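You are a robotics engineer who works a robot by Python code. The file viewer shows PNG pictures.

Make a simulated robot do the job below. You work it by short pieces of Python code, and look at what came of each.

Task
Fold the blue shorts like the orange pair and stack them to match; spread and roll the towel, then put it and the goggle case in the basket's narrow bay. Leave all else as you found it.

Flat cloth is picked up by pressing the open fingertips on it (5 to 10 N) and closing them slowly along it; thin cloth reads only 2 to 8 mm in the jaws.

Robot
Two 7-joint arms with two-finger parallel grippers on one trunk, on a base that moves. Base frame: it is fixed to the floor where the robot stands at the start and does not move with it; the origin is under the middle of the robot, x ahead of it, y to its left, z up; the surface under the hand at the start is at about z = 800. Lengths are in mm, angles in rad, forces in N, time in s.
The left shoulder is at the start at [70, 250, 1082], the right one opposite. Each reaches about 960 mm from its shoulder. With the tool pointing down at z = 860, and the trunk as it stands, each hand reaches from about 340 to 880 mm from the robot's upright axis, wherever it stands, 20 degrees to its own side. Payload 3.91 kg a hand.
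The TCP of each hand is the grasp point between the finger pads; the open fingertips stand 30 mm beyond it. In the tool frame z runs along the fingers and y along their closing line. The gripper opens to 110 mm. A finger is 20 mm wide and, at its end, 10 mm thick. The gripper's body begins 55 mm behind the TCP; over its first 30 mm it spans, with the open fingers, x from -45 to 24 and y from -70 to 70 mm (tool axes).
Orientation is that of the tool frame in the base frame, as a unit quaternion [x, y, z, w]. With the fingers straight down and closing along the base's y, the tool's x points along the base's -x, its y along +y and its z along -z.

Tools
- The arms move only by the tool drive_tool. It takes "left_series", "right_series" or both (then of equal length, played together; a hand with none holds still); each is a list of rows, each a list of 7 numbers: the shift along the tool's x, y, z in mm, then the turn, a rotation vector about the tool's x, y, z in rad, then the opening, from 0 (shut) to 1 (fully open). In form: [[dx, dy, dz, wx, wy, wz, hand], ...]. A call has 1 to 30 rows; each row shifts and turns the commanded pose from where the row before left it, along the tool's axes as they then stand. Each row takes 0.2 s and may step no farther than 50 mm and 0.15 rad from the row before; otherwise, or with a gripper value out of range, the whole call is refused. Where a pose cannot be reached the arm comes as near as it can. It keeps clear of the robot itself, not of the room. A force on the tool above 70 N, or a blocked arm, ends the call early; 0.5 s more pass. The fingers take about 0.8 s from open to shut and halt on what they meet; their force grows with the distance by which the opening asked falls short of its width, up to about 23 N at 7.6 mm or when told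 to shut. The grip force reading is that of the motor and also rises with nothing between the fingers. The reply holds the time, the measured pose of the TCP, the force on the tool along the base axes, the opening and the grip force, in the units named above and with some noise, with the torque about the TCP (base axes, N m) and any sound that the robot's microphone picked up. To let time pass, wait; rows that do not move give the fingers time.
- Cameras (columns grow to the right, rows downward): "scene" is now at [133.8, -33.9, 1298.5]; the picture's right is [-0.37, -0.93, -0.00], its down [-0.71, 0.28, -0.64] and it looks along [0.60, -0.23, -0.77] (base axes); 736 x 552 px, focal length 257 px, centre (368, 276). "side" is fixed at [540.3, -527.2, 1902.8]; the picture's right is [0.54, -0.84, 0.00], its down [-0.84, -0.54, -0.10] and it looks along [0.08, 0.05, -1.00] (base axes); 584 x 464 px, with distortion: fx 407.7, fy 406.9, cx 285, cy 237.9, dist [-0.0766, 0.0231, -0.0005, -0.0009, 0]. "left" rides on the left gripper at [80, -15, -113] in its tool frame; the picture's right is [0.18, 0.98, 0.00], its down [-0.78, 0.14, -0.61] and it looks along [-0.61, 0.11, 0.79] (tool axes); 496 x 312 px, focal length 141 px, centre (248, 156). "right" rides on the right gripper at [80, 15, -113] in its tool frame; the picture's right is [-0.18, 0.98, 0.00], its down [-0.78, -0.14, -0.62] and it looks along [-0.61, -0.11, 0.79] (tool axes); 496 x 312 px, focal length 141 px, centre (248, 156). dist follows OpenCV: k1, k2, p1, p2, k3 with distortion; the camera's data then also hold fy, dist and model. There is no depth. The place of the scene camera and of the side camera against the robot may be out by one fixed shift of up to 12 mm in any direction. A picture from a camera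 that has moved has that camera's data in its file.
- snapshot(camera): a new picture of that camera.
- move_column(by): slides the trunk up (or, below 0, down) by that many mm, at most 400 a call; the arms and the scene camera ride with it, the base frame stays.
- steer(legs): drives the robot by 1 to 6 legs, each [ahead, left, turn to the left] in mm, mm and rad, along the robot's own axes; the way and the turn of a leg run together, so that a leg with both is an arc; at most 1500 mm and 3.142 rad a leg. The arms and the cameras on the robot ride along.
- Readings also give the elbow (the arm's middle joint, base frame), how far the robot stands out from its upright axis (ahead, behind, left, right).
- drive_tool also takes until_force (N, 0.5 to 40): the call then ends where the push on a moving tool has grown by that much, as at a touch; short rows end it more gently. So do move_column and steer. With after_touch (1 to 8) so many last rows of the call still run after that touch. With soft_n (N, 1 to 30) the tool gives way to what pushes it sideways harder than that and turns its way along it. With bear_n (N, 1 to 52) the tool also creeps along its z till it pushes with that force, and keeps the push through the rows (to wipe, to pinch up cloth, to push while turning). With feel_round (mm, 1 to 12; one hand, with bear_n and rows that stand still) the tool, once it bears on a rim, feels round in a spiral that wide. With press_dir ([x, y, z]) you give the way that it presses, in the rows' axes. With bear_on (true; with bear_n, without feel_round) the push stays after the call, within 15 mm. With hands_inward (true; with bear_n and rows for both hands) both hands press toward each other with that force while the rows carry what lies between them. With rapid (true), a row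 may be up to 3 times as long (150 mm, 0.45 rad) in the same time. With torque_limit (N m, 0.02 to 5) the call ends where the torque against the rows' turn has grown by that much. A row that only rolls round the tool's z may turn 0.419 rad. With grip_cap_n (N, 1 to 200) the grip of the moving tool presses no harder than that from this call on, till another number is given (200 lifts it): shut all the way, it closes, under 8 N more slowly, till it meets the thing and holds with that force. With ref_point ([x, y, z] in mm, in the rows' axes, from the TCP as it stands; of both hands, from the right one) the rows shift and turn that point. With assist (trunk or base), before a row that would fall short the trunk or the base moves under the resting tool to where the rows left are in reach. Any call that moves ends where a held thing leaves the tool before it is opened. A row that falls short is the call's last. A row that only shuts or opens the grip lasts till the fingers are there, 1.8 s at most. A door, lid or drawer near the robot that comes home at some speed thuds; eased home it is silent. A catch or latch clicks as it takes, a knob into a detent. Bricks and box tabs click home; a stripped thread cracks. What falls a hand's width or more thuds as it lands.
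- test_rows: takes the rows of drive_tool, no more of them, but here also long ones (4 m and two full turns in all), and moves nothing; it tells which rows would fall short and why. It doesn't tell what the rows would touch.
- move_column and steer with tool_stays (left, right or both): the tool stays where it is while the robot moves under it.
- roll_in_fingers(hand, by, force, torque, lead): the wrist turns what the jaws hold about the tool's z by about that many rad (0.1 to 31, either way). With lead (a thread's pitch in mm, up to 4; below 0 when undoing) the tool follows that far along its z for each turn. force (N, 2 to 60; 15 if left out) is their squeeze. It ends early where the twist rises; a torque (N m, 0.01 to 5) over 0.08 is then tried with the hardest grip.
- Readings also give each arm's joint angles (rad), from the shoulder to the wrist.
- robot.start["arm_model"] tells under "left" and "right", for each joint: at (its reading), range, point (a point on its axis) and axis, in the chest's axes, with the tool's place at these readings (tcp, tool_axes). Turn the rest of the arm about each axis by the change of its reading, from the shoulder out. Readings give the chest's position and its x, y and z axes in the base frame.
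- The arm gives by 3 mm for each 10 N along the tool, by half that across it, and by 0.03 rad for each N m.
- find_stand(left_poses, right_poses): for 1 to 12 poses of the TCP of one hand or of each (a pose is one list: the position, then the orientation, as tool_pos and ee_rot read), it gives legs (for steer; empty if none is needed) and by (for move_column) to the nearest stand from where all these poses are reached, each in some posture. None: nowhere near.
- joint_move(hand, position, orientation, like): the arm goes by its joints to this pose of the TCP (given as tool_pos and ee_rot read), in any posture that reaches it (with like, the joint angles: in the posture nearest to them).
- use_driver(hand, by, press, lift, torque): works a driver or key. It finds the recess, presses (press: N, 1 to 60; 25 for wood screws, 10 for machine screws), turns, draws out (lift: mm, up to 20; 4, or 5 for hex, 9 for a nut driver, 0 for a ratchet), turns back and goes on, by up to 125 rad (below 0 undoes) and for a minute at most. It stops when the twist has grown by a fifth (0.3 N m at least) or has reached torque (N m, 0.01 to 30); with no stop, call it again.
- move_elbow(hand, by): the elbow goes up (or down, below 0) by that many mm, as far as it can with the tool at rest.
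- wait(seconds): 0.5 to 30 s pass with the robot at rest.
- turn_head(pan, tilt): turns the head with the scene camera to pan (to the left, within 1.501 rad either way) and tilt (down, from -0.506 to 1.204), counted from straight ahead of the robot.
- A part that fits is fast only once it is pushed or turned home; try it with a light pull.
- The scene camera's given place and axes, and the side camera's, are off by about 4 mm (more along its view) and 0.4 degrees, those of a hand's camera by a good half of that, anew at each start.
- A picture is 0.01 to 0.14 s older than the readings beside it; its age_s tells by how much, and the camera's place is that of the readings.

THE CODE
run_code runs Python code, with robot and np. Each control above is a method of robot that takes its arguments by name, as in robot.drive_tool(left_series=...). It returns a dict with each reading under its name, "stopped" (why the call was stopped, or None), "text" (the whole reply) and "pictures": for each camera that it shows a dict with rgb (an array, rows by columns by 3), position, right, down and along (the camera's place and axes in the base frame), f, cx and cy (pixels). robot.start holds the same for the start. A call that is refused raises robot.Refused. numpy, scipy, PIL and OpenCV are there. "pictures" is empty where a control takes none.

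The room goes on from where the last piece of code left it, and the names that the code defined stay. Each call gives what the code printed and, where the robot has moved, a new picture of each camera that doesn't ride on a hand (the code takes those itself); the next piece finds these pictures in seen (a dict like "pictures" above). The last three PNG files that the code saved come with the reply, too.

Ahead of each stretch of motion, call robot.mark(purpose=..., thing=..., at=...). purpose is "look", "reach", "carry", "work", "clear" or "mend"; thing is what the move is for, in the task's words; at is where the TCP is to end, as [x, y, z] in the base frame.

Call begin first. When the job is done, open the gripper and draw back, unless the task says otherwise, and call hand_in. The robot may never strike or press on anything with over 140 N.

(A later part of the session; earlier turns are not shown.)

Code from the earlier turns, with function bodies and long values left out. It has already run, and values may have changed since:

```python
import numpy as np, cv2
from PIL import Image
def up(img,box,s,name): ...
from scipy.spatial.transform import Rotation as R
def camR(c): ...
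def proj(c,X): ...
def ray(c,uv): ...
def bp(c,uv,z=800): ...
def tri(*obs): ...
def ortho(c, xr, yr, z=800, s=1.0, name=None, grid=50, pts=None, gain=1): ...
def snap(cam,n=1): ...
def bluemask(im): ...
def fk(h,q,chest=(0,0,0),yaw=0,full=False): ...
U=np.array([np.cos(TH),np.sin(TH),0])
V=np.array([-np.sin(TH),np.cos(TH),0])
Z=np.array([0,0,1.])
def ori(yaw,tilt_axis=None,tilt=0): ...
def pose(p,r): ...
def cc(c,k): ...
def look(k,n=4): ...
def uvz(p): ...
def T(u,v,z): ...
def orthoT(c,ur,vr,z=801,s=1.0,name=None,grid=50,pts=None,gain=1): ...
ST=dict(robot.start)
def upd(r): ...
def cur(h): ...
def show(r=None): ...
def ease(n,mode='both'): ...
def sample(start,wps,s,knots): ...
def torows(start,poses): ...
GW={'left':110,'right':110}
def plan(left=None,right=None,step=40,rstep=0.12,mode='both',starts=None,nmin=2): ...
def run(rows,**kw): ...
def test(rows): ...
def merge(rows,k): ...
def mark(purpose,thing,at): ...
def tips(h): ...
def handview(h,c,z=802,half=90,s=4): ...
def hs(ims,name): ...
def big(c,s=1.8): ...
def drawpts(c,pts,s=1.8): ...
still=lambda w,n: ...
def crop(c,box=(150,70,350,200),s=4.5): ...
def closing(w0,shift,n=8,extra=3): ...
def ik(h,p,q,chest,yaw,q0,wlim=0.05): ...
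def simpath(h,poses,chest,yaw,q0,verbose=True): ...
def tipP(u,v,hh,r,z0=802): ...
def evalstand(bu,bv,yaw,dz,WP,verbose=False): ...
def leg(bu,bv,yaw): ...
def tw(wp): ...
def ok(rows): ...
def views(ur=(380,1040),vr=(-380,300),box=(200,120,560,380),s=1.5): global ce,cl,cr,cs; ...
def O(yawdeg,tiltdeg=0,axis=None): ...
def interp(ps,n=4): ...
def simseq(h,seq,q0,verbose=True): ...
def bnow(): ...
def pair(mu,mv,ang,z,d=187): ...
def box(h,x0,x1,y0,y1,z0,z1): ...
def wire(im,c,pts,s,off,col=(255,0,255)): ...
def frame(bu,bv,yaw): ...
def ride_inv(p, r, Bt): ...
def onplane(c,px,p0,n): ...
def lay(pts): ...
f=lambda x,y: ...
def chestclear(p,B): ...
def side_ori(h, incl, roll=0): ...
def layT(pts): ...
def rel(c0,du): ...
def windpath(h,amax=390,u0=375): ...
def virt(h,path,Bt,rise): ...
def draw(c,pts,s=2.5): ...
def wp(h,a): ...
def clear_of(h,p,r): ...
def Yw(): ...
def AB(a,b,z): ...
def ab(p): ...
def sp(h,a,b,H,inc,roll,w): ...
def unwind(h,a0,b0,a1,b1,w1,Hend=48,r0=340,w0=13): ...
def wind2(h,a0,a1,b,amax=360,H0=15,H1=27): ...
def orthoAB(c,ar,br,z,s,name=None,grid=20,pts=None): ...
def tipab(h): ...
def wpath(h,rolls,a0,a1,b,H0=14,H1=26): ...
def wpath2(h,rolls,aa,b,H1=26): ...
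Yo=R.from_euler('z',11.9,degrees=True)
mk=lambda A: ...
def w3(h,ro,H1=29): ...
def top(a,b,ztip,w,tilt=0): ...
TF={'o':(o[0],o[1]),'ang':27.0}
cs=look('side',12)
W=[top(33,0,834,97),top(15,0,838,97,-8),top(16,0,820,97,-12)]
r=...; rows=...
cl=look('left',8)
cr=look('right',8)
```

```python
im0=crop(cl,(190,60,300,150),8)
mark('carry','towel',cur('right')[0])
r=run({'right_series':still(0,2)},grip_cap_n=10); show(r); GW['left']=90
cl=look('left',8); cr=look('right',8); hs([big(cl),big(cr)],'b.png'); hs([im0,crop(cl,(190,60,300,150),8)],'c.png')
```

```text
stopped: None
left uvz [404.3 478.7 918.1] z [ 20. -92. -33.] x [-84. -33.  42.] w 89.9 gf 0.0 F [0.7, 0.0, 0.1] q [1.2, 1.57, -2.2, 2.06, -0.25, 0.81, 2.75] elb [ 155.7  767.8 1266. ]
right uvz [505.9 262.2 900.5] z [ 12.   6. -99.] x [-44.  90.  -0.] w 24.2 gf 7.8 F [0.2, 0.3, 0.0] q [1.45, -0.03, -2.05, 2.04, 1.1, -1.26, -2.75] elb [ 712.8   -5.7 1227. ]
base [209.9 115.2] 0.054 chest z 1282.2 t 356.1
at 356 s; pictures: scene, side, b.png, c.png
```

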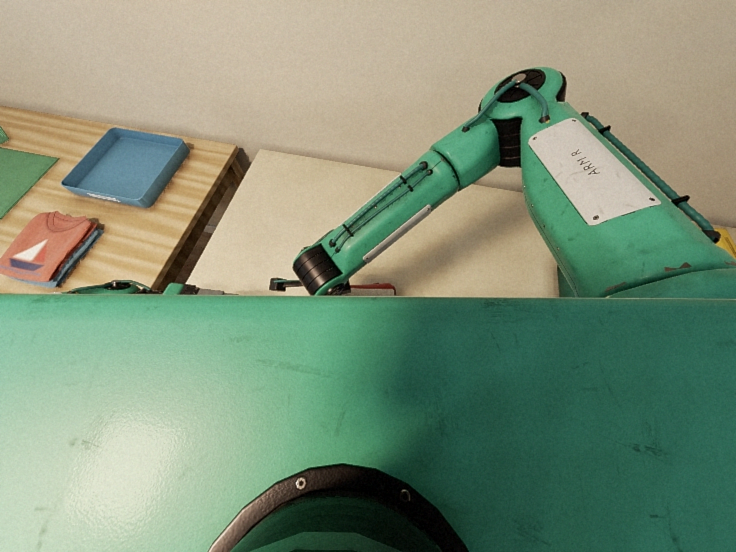

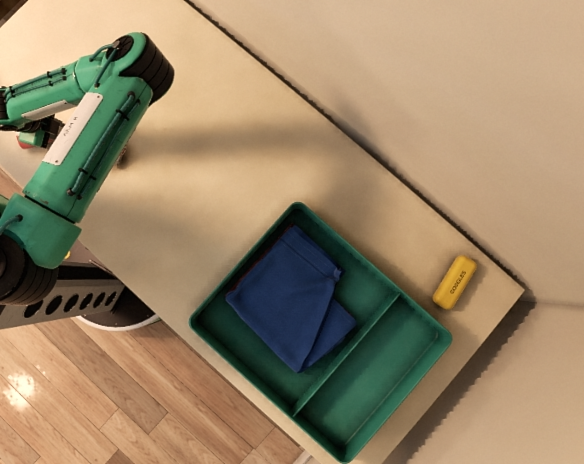

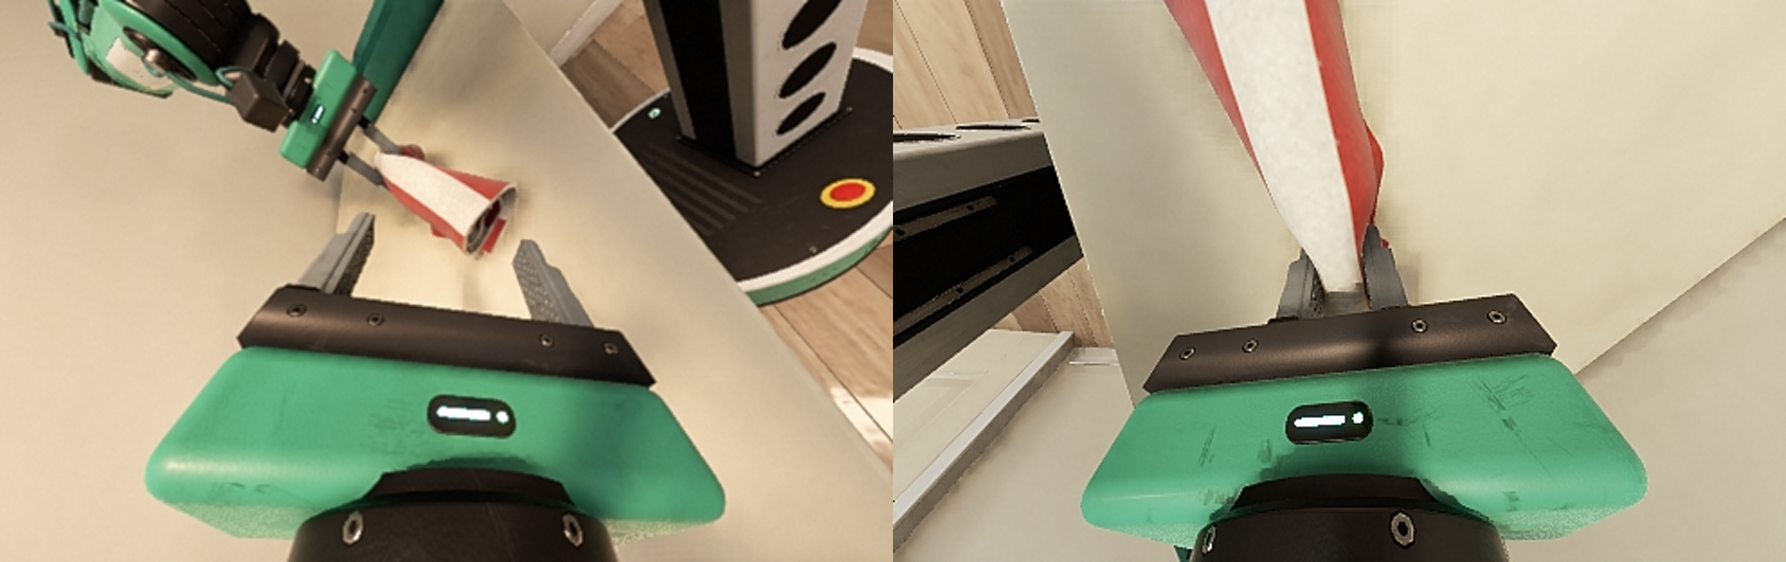

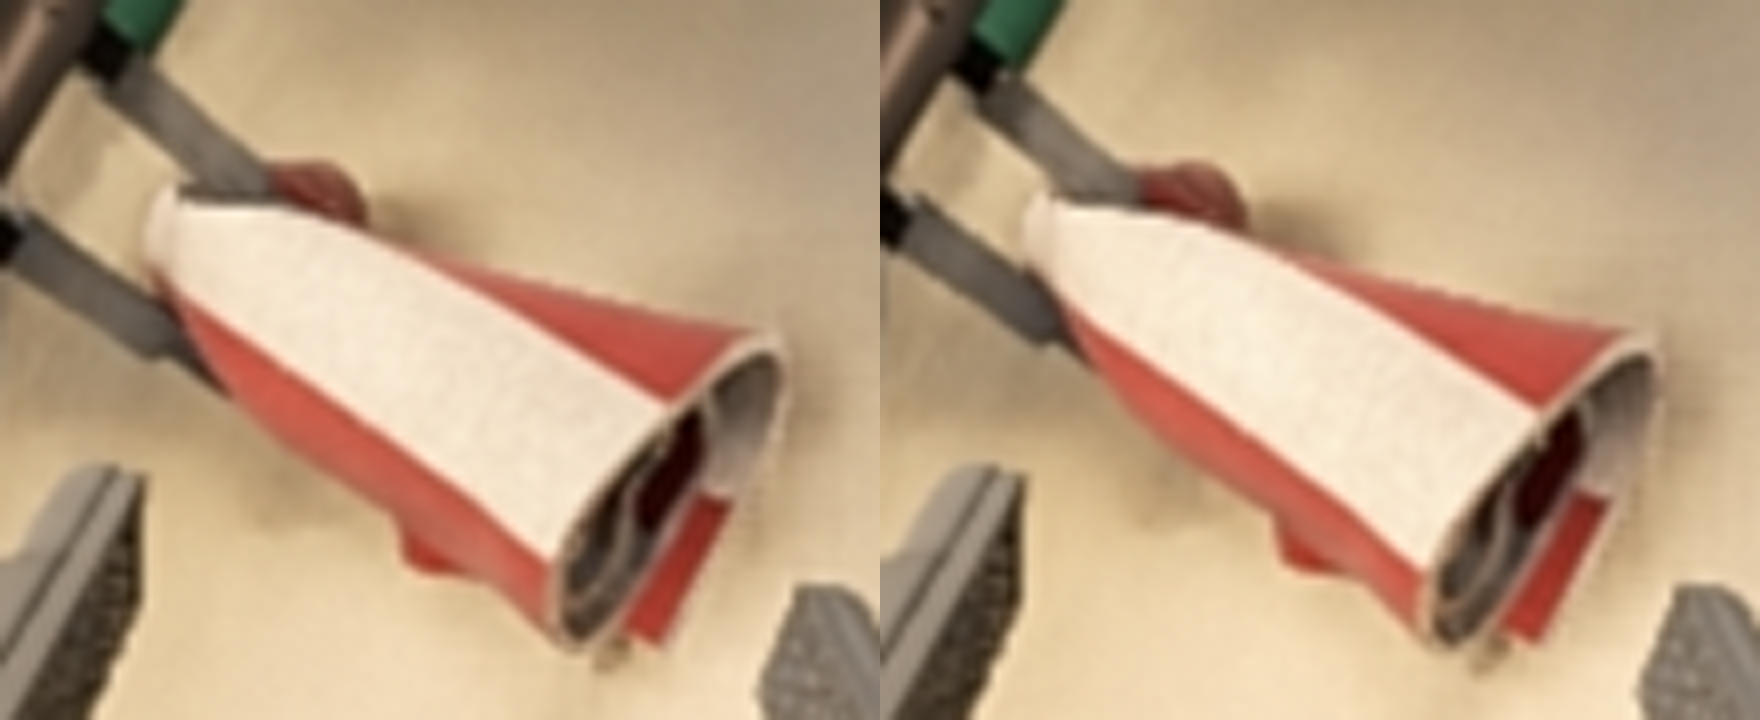

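```python
WR=[top(28,-45,965,0,0)]
rows=plan(right=WR,step=16)
if ok(rows):
    mark('carry','towel',WR[-1][0]); r=run(rows); show(r)
cl=look('left',8); cr=look('right',8); hs([big(cl),big(cr)],'b.png')
ce=look('scene',8); cs=look('side',8); hs([crop(cl,(150,20,300,150),6),crop(ce,(250,210,430,310),6)],'c.png')
```

```text
8 rows: every row is in reach
stopped: None
left uvz [404.4 478.8 918. ] z [ 20. -92. -33.] x [-84. -33.  42.] w 89.9 gf 0.0 F [0.7, 0.0, -0.1] q [1.2, 1.57, -2.2, 2.06, -0.25, 0.81, 2.75] elb [ 155.7  767.8 1266. ]
right uvz [531.4 240.8 995.1] z [   1.    0. -100.] x [-44.  90.   0.] w 23.8 gf 8.8 F [0.0, 0.4, -0.6] q [1.6, 0.11, -1.88, 2.11, 1.43, -1.3, -2.94] elb [ 727.9  -56.9 1289. ]
base [209.9 115.2] 0.054 chest z 1282.1 t 358.1
at 360 s; pictures: scene, side, b.png, c.png
```

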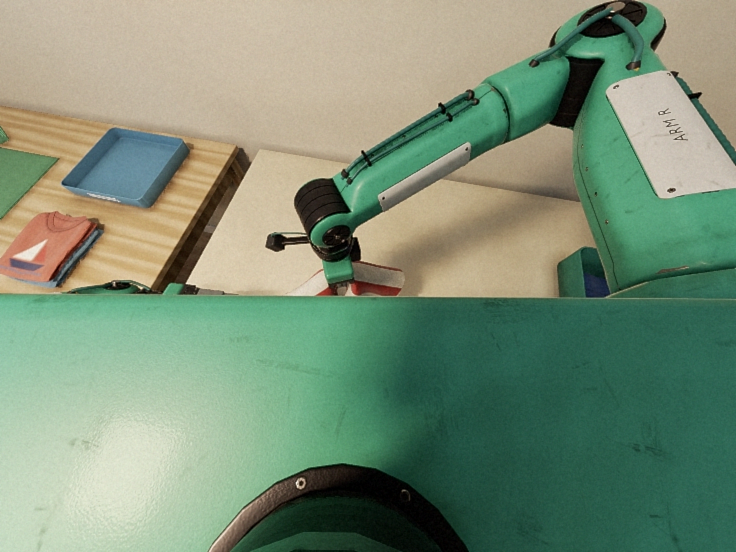

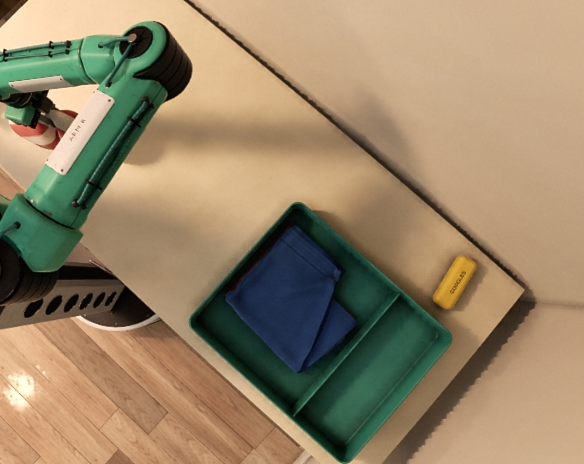

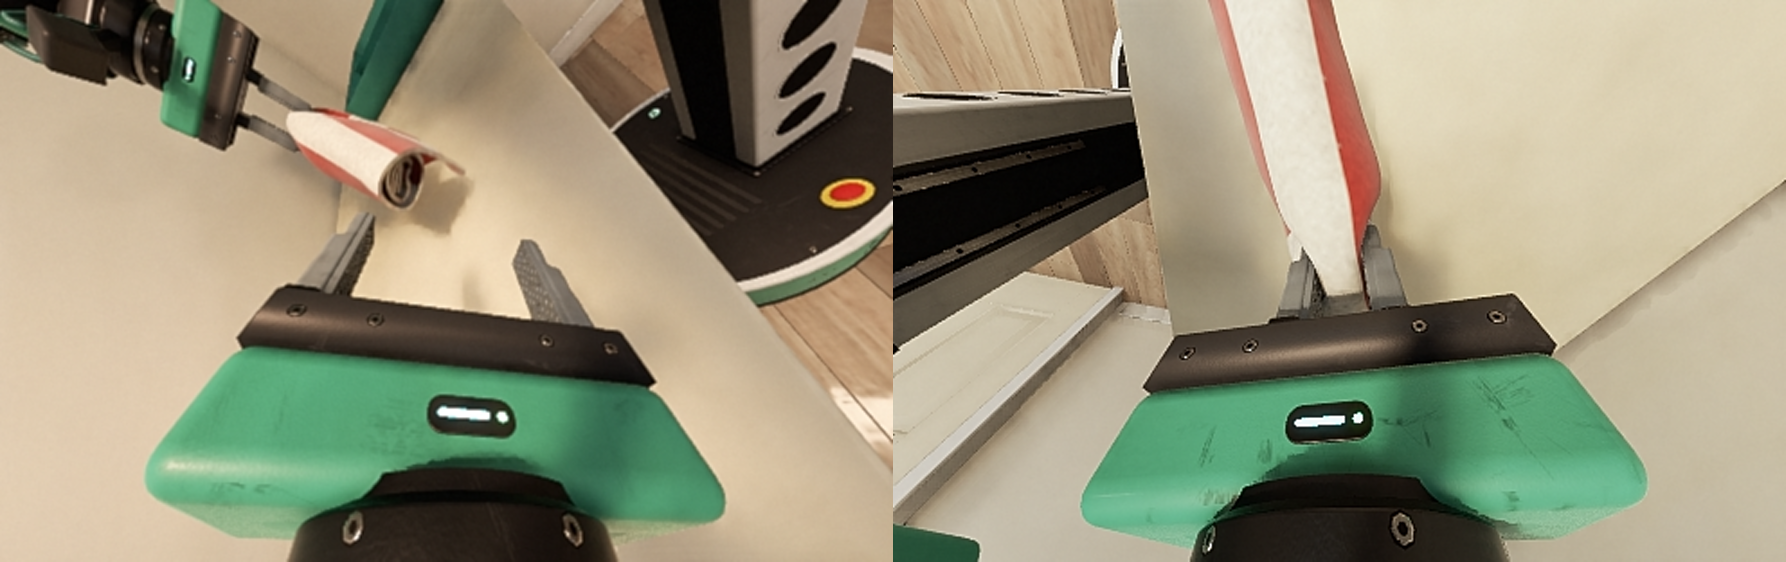

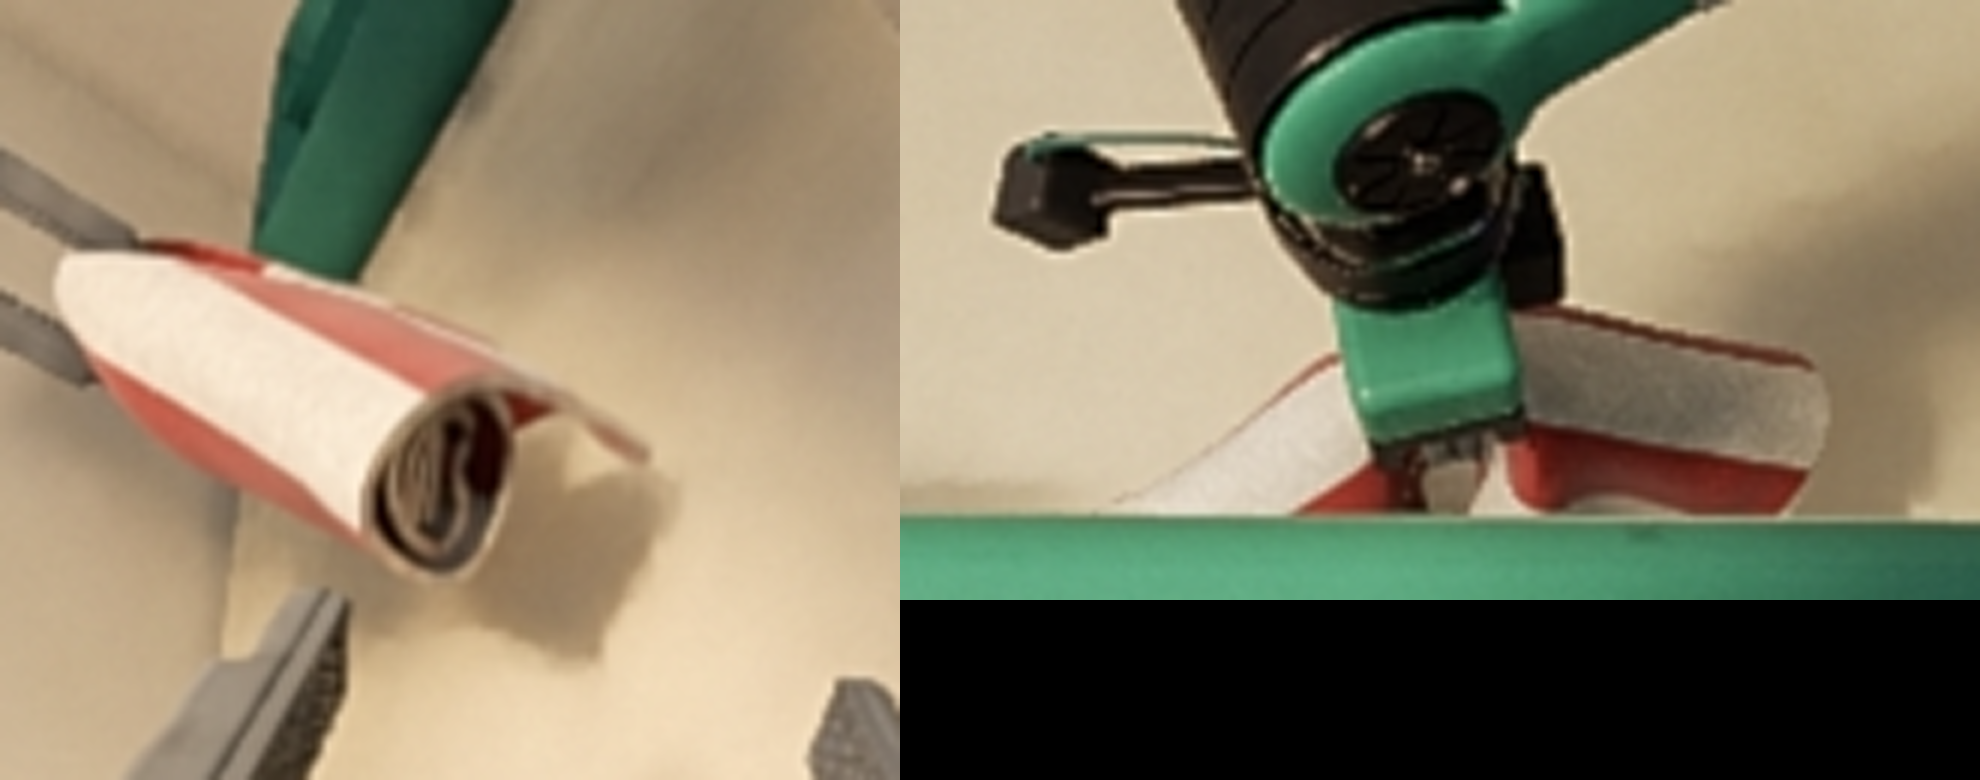

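```python
print(ab(cur('right')[0]))
for lab,px,bb in (('end centre',(223.3,100),90),('end top',(215,93),100),('end bottom',(232,104),80),('flap corner',(258.3,96.7),60),('flap corner',(258.3,96.7),80)):
    print(lab,ab(onplane(cl,px,AB(0,bb,0),Yw().apply(V))))
Bt=(205,-305,0.0)
tgt=T(567,-790,1075); rt=O(180)
p1,r1=ride_inv(tgt,rt,Bt); print(uvz(p1))
p0,q0,_=cur('right')
rows=plan(right=[(p0*0.6+p1*0.4+Z*35+U*20,R.from_rotvec(Z*-0.7)*q0,0),(p1,r1,0)],step=36,rstep=0.1); ok(rows)
Bz=bnow(); q,w=simseq('right',[(p0,q0,Bz),(p0*0.6+p1*0.4+Z*35+U*20,R.from_rotvec(Z*-0.7)*q0,Bz),(p1,r1,Bz)],np.array(ST['right_joint angles']))
B2=(205,-305,0,1282)
q,w=simseq('right',[(tgt,rt,B2),(T(567,-745,850),rt,B2),(T(567,-745,960),rt,B2),(T(893,-787,930),O(187),B2),(T(893,-787,840),O(187),B2),(T(700,-815,950),rt,B2),(T(700,-815,845),rt,B2)],q)
```

```text
[ 28.1 -45.2 995.1]
end centre [  0.1  90.  913.2]
end top [ -3.8 100.  933.1]
end bottom [ -0.3  80.  892. ]
flap corner [-37.1  60.  840.4]
flap corner [-36.1  80.  852.4]
[ 665.4 -283.1 1075. ]
19 rows: every row is in reach
r [ 605.    31.2 1062.1] err 0 [1.74, 0.82, -1.86, 2.42, 1.51, -1.37, -2.67] elb [ 666.5 -326.  1326.5]
r [ 665.4 -283.1 1075. ] err 0 [1.53, 1.72, -1.59, 2.23, 1.54, -1.52, -2.63] elb [ 374.1 -511.2 1285. ]
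r [ 567. -745.  850.] err 0 [0.97, 1.44, -1.67, 2.07, 1.12, -1.02, -2.38] elb [ 330.6 -946.8 1241.6]
r [ 567. -745.  960.] err 0 [1.02, 1.58, -1.45, 2.23, 1.31, -1.23, -2.45] elb [ 287.8 -953.  1276.8]
r [ 893. -787.  930.] err 16 [1.39, 0.88, -1.72, 1.15, 1.57, -1.26, -2.97] elb [ 536.6 -849.  1232.8]
r [ 893. -787.  840.] err 27 [1.28, 0.81, -1.77, 1.05, 1.57, -1.11, -2.97] elb [ 547.4 -830.5 1197.4]
r [ 700. -815.  950.] err 0 [1.3, 1.36, -1.64, 1.76, 1.45, -1.26, -2.72] elb [ 370.9 -939.9 1255.6]
r [ 700. -815.  845.] err 0 [1.12, 1.26, -1.67, 1.62, 1.39, -1.06, -2.72] elb [ 399.5 -927.2 1220.4]
at 360 s; pictures: scene, side
```

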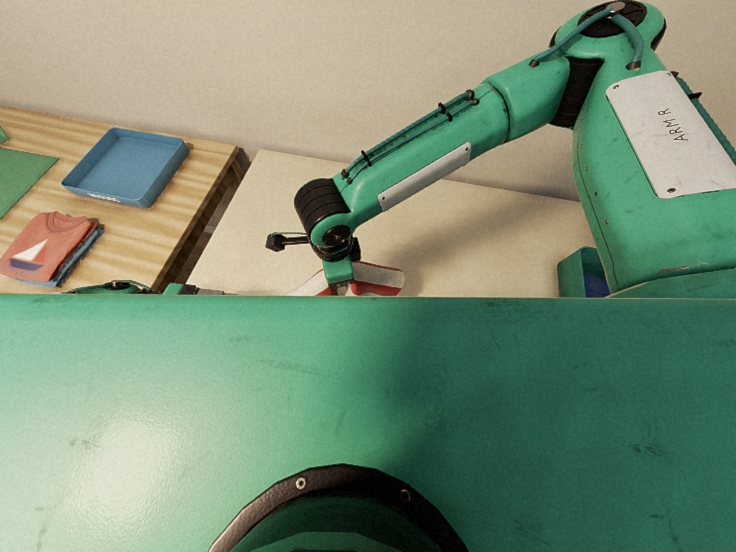

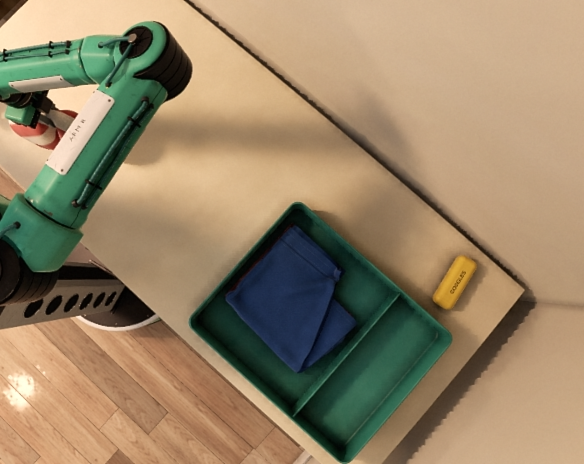

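```python
Bt=(205,-292,0.0)
tgt=T(567,-790,1072); rt=O(180)
p1,r1=ride_inv(tgt,rt,Bt); p0,q0,_=cur('right')
rows=plan(right=[(p0*0.6+p1*0.4+Z*35+U*20,R.from_rotvec(Z*-0.7)*q0,0),(p1,r1,0)],step=34,rstep=0.09)
if ok(rows):
    mark('carry','towel',tgt); r=run(rows); show(r); print(ST['stands out'])
    if not r['stopped'] and ST['stands out'][3]<738:
        r=upd(robot.steer(legs=[leg(*Bt)])); show(r); print(ST['stands out'])
cl=look('left',8); cr=look('right',8); hs([big(cl),big(cr)],'b.png')
cs=look('side',8); Image.fromarray(crop(cs,(240,220,540,464),4)).save('a.png')
```

```text
21 rows: every row is in reach
stopped: None
left uvz [404.3 477.9 918.6] z [ 20. -92. -33.] x [-84. -33.  42.] w 89.9 gf 0.0 F [0.6, 0.2, -0.3] q [1.2, 1.57, -2.2, 2.06, -0.24, 0.82, 2.75] elb [ 156.7  768.1 1265.8]
right uvz [ 666.3 -297.4 1072.6] z [  -0.   -0. -100.] x [98. 21. -0.] w 22.1 gf 9.0 F [-0.1, 0.5, -0.6] q [1.88, 1.75, -1.9, 2.22, 1.51, -1.59, -2.67] elb [ 365.  -514.1 1259.9]
base [209.9 115.2] 0.053 chest z 1282.1 t 364.3
[470.0, 290.0, 720.0, 720.0]
stopped: None
left uvz [470.   22.  917.4] z [ -0. -94. -33.] x [-89. -15.  43.] w 89.9 gf 0.1 F [0.7, 0.0, -0.1] q [1.2, 1.57, -2.2, 2.05, -0.24, 0.82, 2.75] elb [ 287.9  355.5 1264.9]
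right uvz [ 564.7 -790.7 1073. ] z [  -0.   -0. -100.] x [100.  -0.  -0.] w 22.0 gf 9.0 F [0.2, 0.1, -0.6] q [1.88, 1.75, -1.9, 2.22, 1.51, -1.59, -2.67] elb [ 224.8 -941.4 1259.9]
base [ 208.  -296.8] -0.157 chest z 1282.0 t 366.9
[470.0, 290.0, 720.0, 720.0]
at 369 s; pictures: scene, side, b.png, a.png
```

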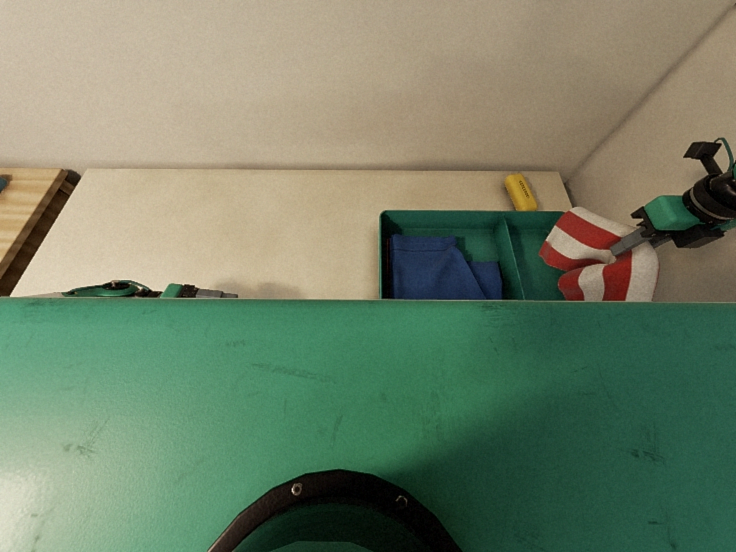

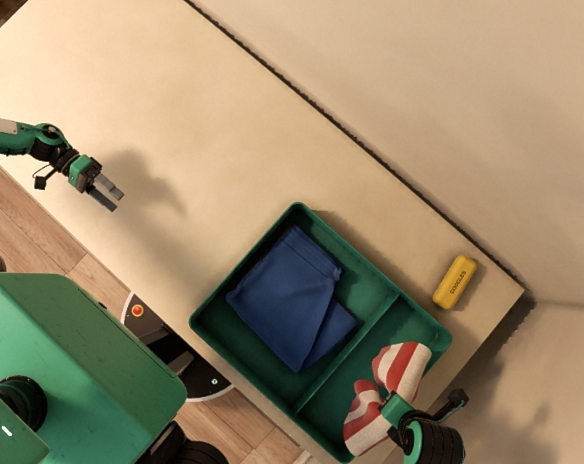

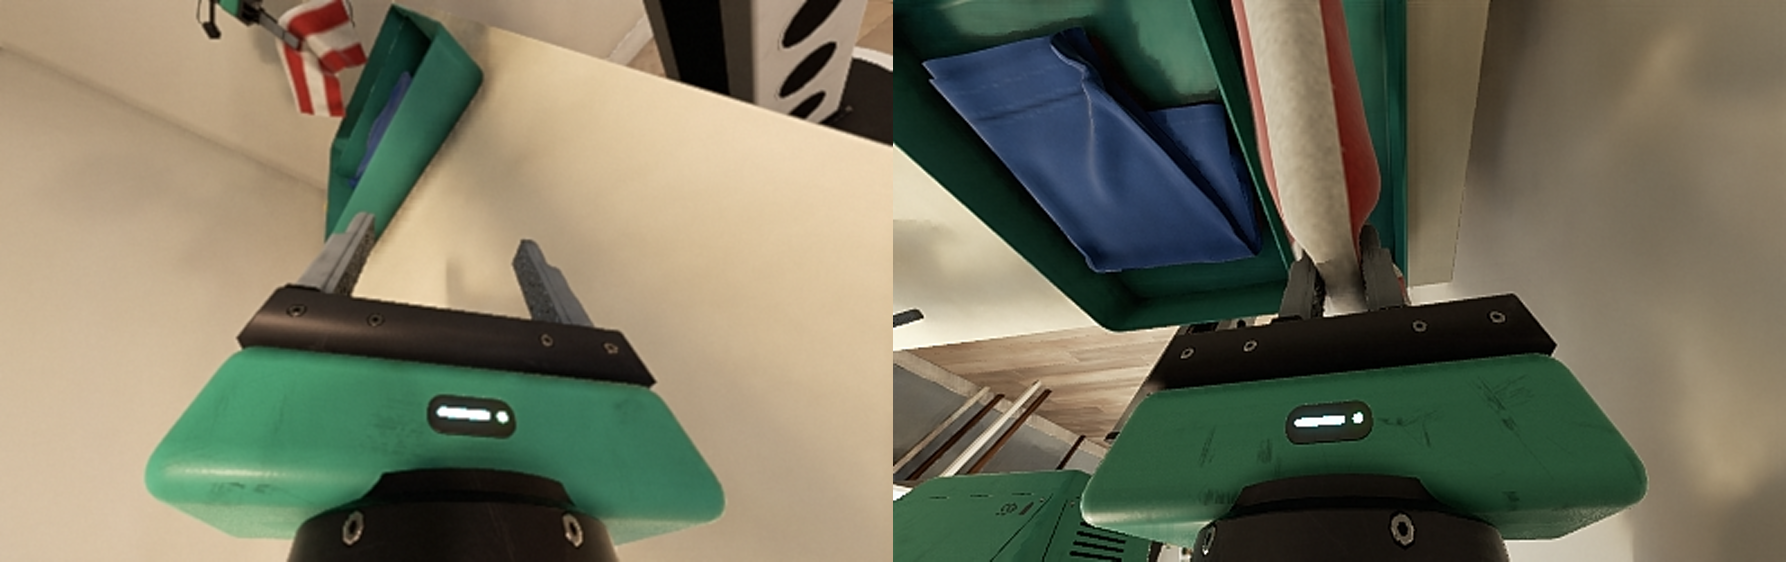

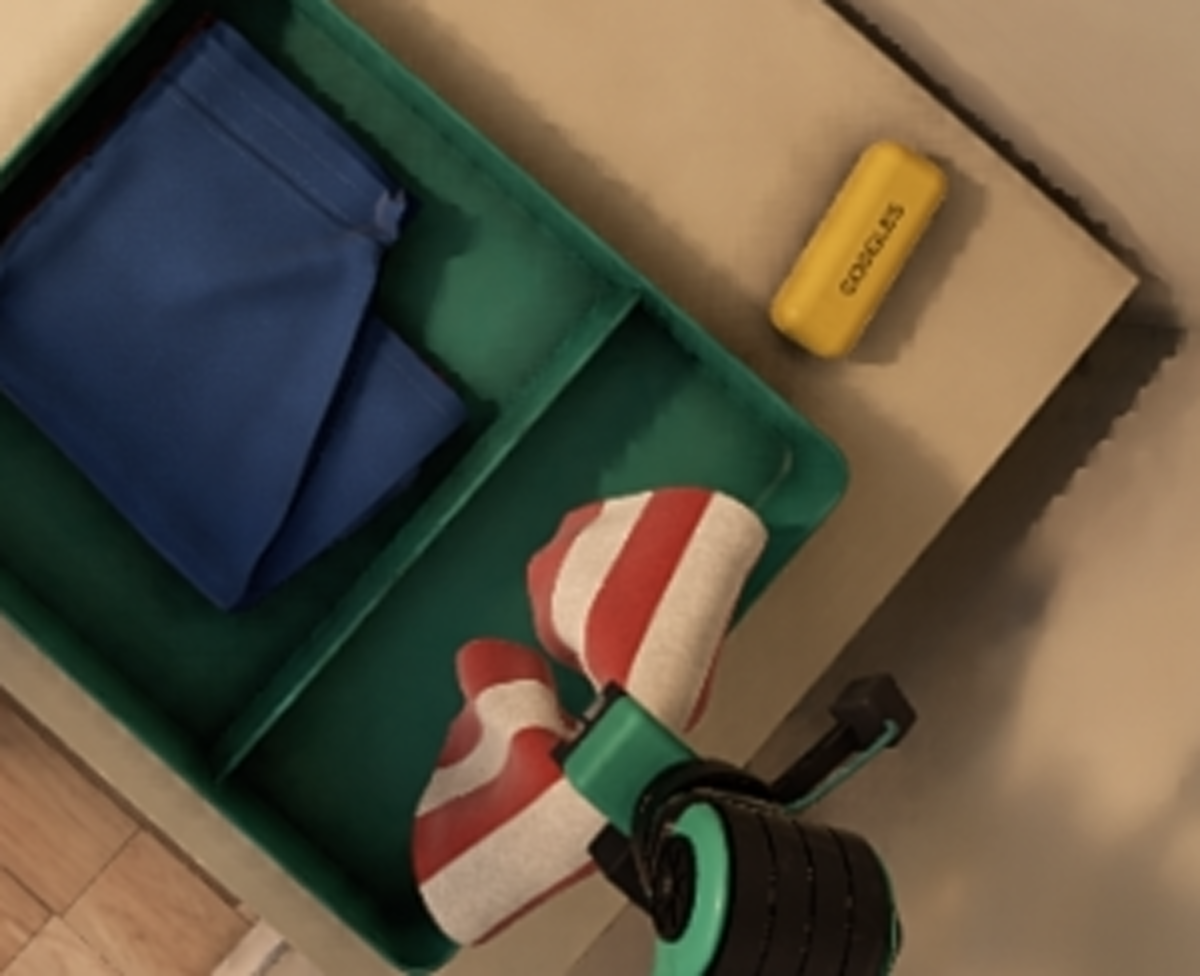

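```python
ce=look('scene',8); cl=look('left',12); cs=look('side',12); cr=look('right',8)
hs([crop(cl,(140,0,230,80),10),crop(ce,(520,195,670,305),7)],'b.png')
Image.fromarray(crop(cs,(330,330,450,464),8)).save('a.png')
hs([orthoT(cr,(330,800),(-920,-600),869,2,grid=20,gain=2),orthoT(cr,(330,800),(-920,-600),882,2,grid=20,gain=2)],'c.png')
```

```text
at 369 s; pictures: b.png, a.png, c.png
```

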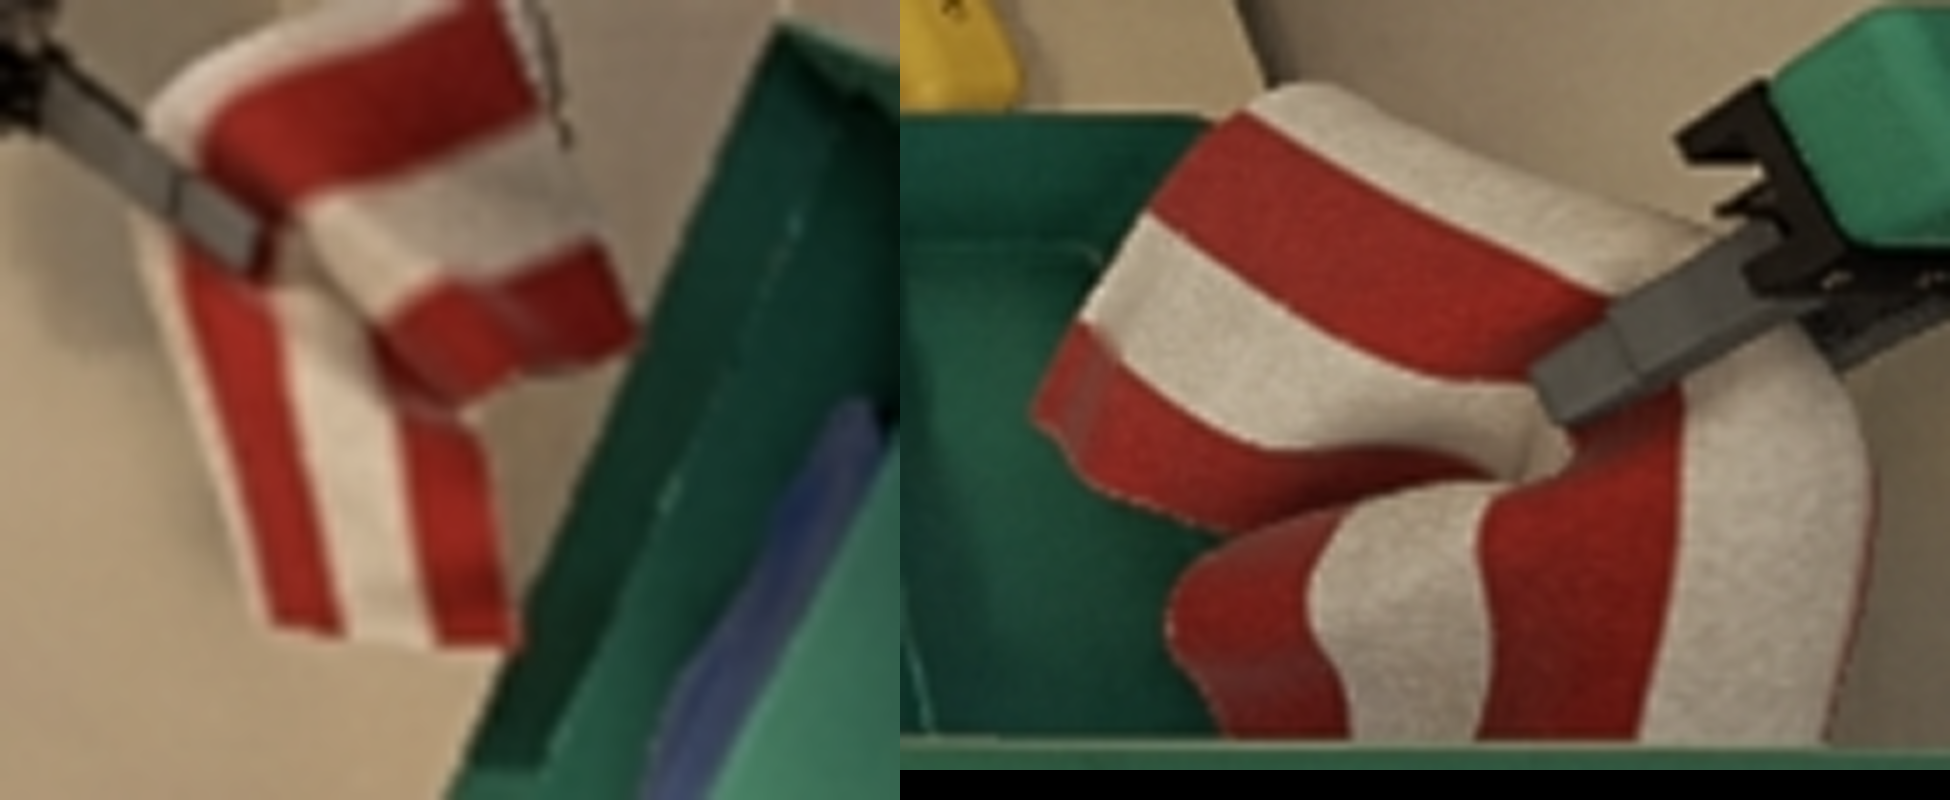

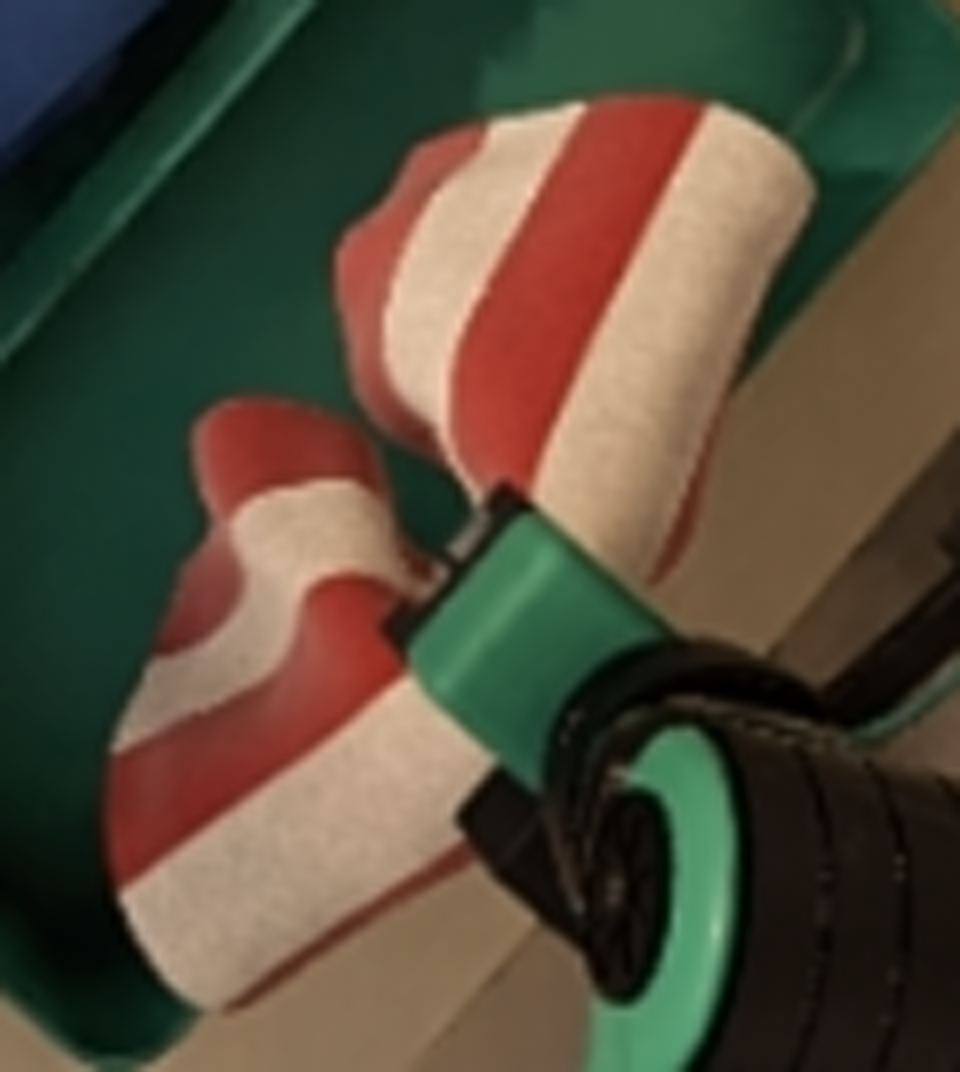

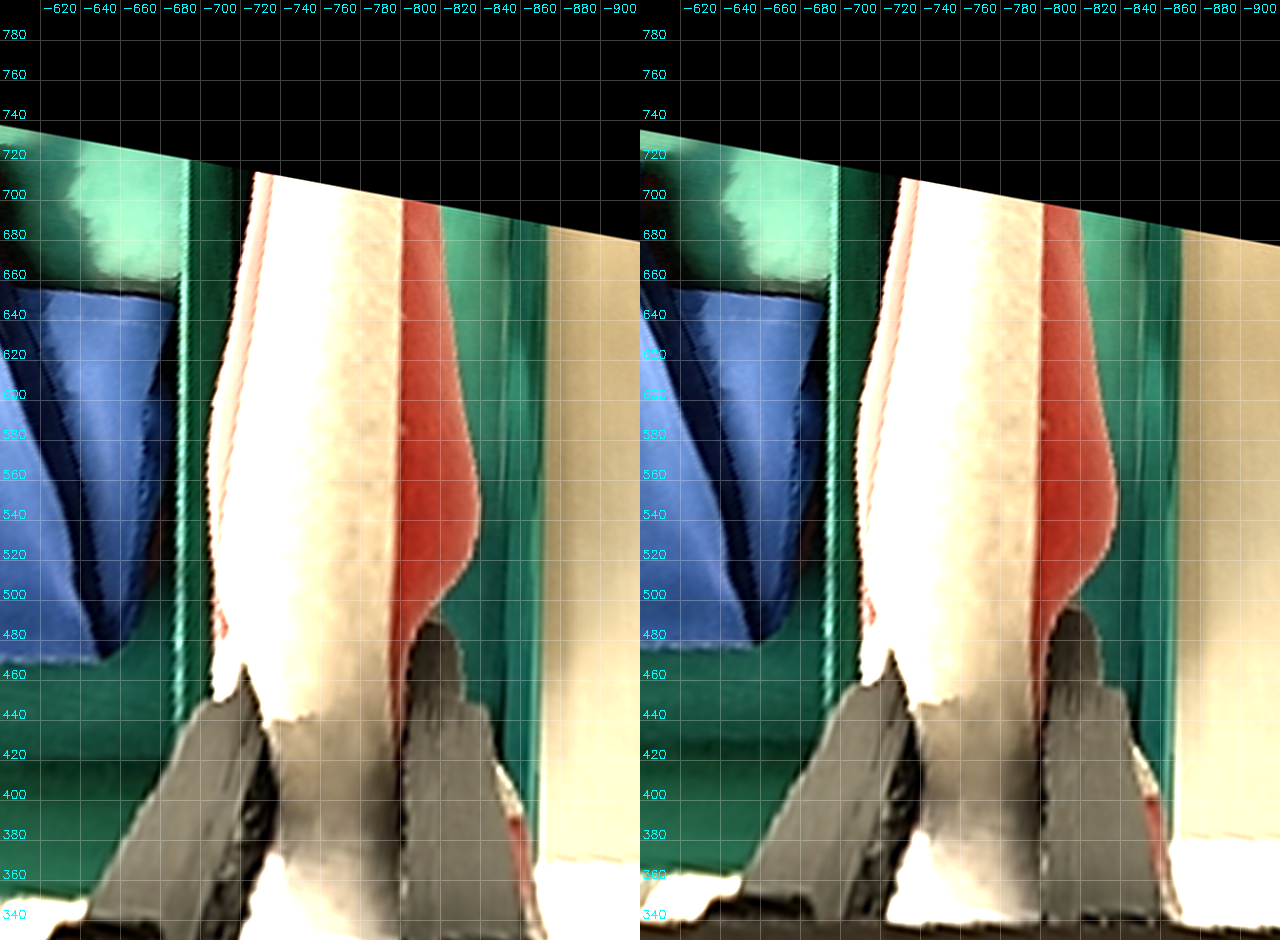

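```python
def tri3(L):
    A=np.zeros((3,3)); b=np.zeros(3)
    for c,px in L:
        d=ray(c,px); d/=np.linalg.norm(d); M=np.eye(3)-np.outer(d,d); A+=M; b+=M@c['position']
    p=np.linalg.solve(A,b); e=[np.linalg.norm(np.cross(p-c['position'],ray(c,px)/np.linalg.norm(ray(c,px)))) for c,px in L]
    return uvz(p),np.round(e,1)
P={'far 11/12':[(cs,(418.75,342.9)),(ce,(569.3,210.7)),(cl,(167.5,62.8))],
'far 12/13':[(cs,(403.1,343.1)),(ce,(555.4,225)),(cl,(174.8,63.8))],
'far 13/14':[(cs,(390.9,345.3)),(ce,(545.7,240.4)),(cl,(183.8,64.7))],
'far corner':[(cs,(381.3,349)),(ce,(538.6,253.9)),(cl,(192,65))],
'near 12/13':[(cs,(343.75,424.4)),(cl,(194,11.5))],
'near 13/14':[(cs,(349,411.9)),(cl,(199.8,23.8))],
'near pleat':[(cs,(354.4,385)),(ce,(558.3,284.3)),(cl,(186,41))],
'finger tip':[(ce,(520+647/7,195+400/7)),(cl,(165.5,25.5))]}
for k,L in P.items(): print(k,*tri3(L))
print(uvz(cur('right')[0]))
```

```text
far 11/12 [ 693.1 -767.8  991.8] [2.4 3.5 1.4]
far 12/13 [ 672.7 -749.5  963.6] [1.1 2.4 1.5]
far 13/14 [ 651.6 -742.3  928.5] [1.6 2.4 1.1]
far corner [ 630.9 -739.5  896.2] [1.3 1.8 0.8]
near 12/13 [ 447.1 -766.7  963.1] [0.3 0.3]
near 13/14 [ 469.7 -769.1  927.7] [0.9 0.9]
near pleat [ 535.2 -725.   952.1] [ 8.4 12.2 18.3]
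finger tip [ 557.3 -775.1 1039. ] [3.3 3.3]
[ 564.7 -790.7 1073. ]
at 369 s; pictures: none, as the robot has not moved
```

```python
rt=O(176)
W=[(T(568,-820,1010),rt,0),(T(568,-820,982),rt,0),(T(568,-800,966),rt,0),(T(568,-776,925),rt,0)]
rows=plan(right=W,step=13)
if ok(rows):
    mark('carry','towel',T(568,-743,852)); r=run(rows); show(r); print(ST['stands out'])
ce=look('scene',8); cs=look('side',12); cr=look('right',8)
hs([big(cr),crop(ce,(490,195,670,305),5)],'b.png')
Image.fromarray(crop(cs,(280,290,460,464),6)).save('a.png')
```

```text
16 rows: every row is in reach
stopped: None
left uvz [469.9  20.9 918. ] z [ -0. -94. -33.] x [-89. -15.  42.] w 89.9 gf 0.1 F [0.6, 0.1, -0.3] q [1.2, 1.57, -2.2, 2.05, -0.24, 0.82, 2.75] elb [ 287.9  355.5 1264.9]
right uvz [ 567.8 -776.5  924.9] z [   0.    0. -100.] x [100.  -7.   0.] w 22.0 gf 8.6 F [0.1, 0.2, -0.2] q [1.61, 1.61, -2.12, 2.13, 1.28, -1.15, -2.49] elb [ 274.  -944.6 1271.9]
base [ 208.1 -296.6] -0.155 chest z 1282.1 t 373.2
[470.0, 290.0, 720.0, 720.0]
at 373 s; pictures: scene, side, b.png, a.png
```

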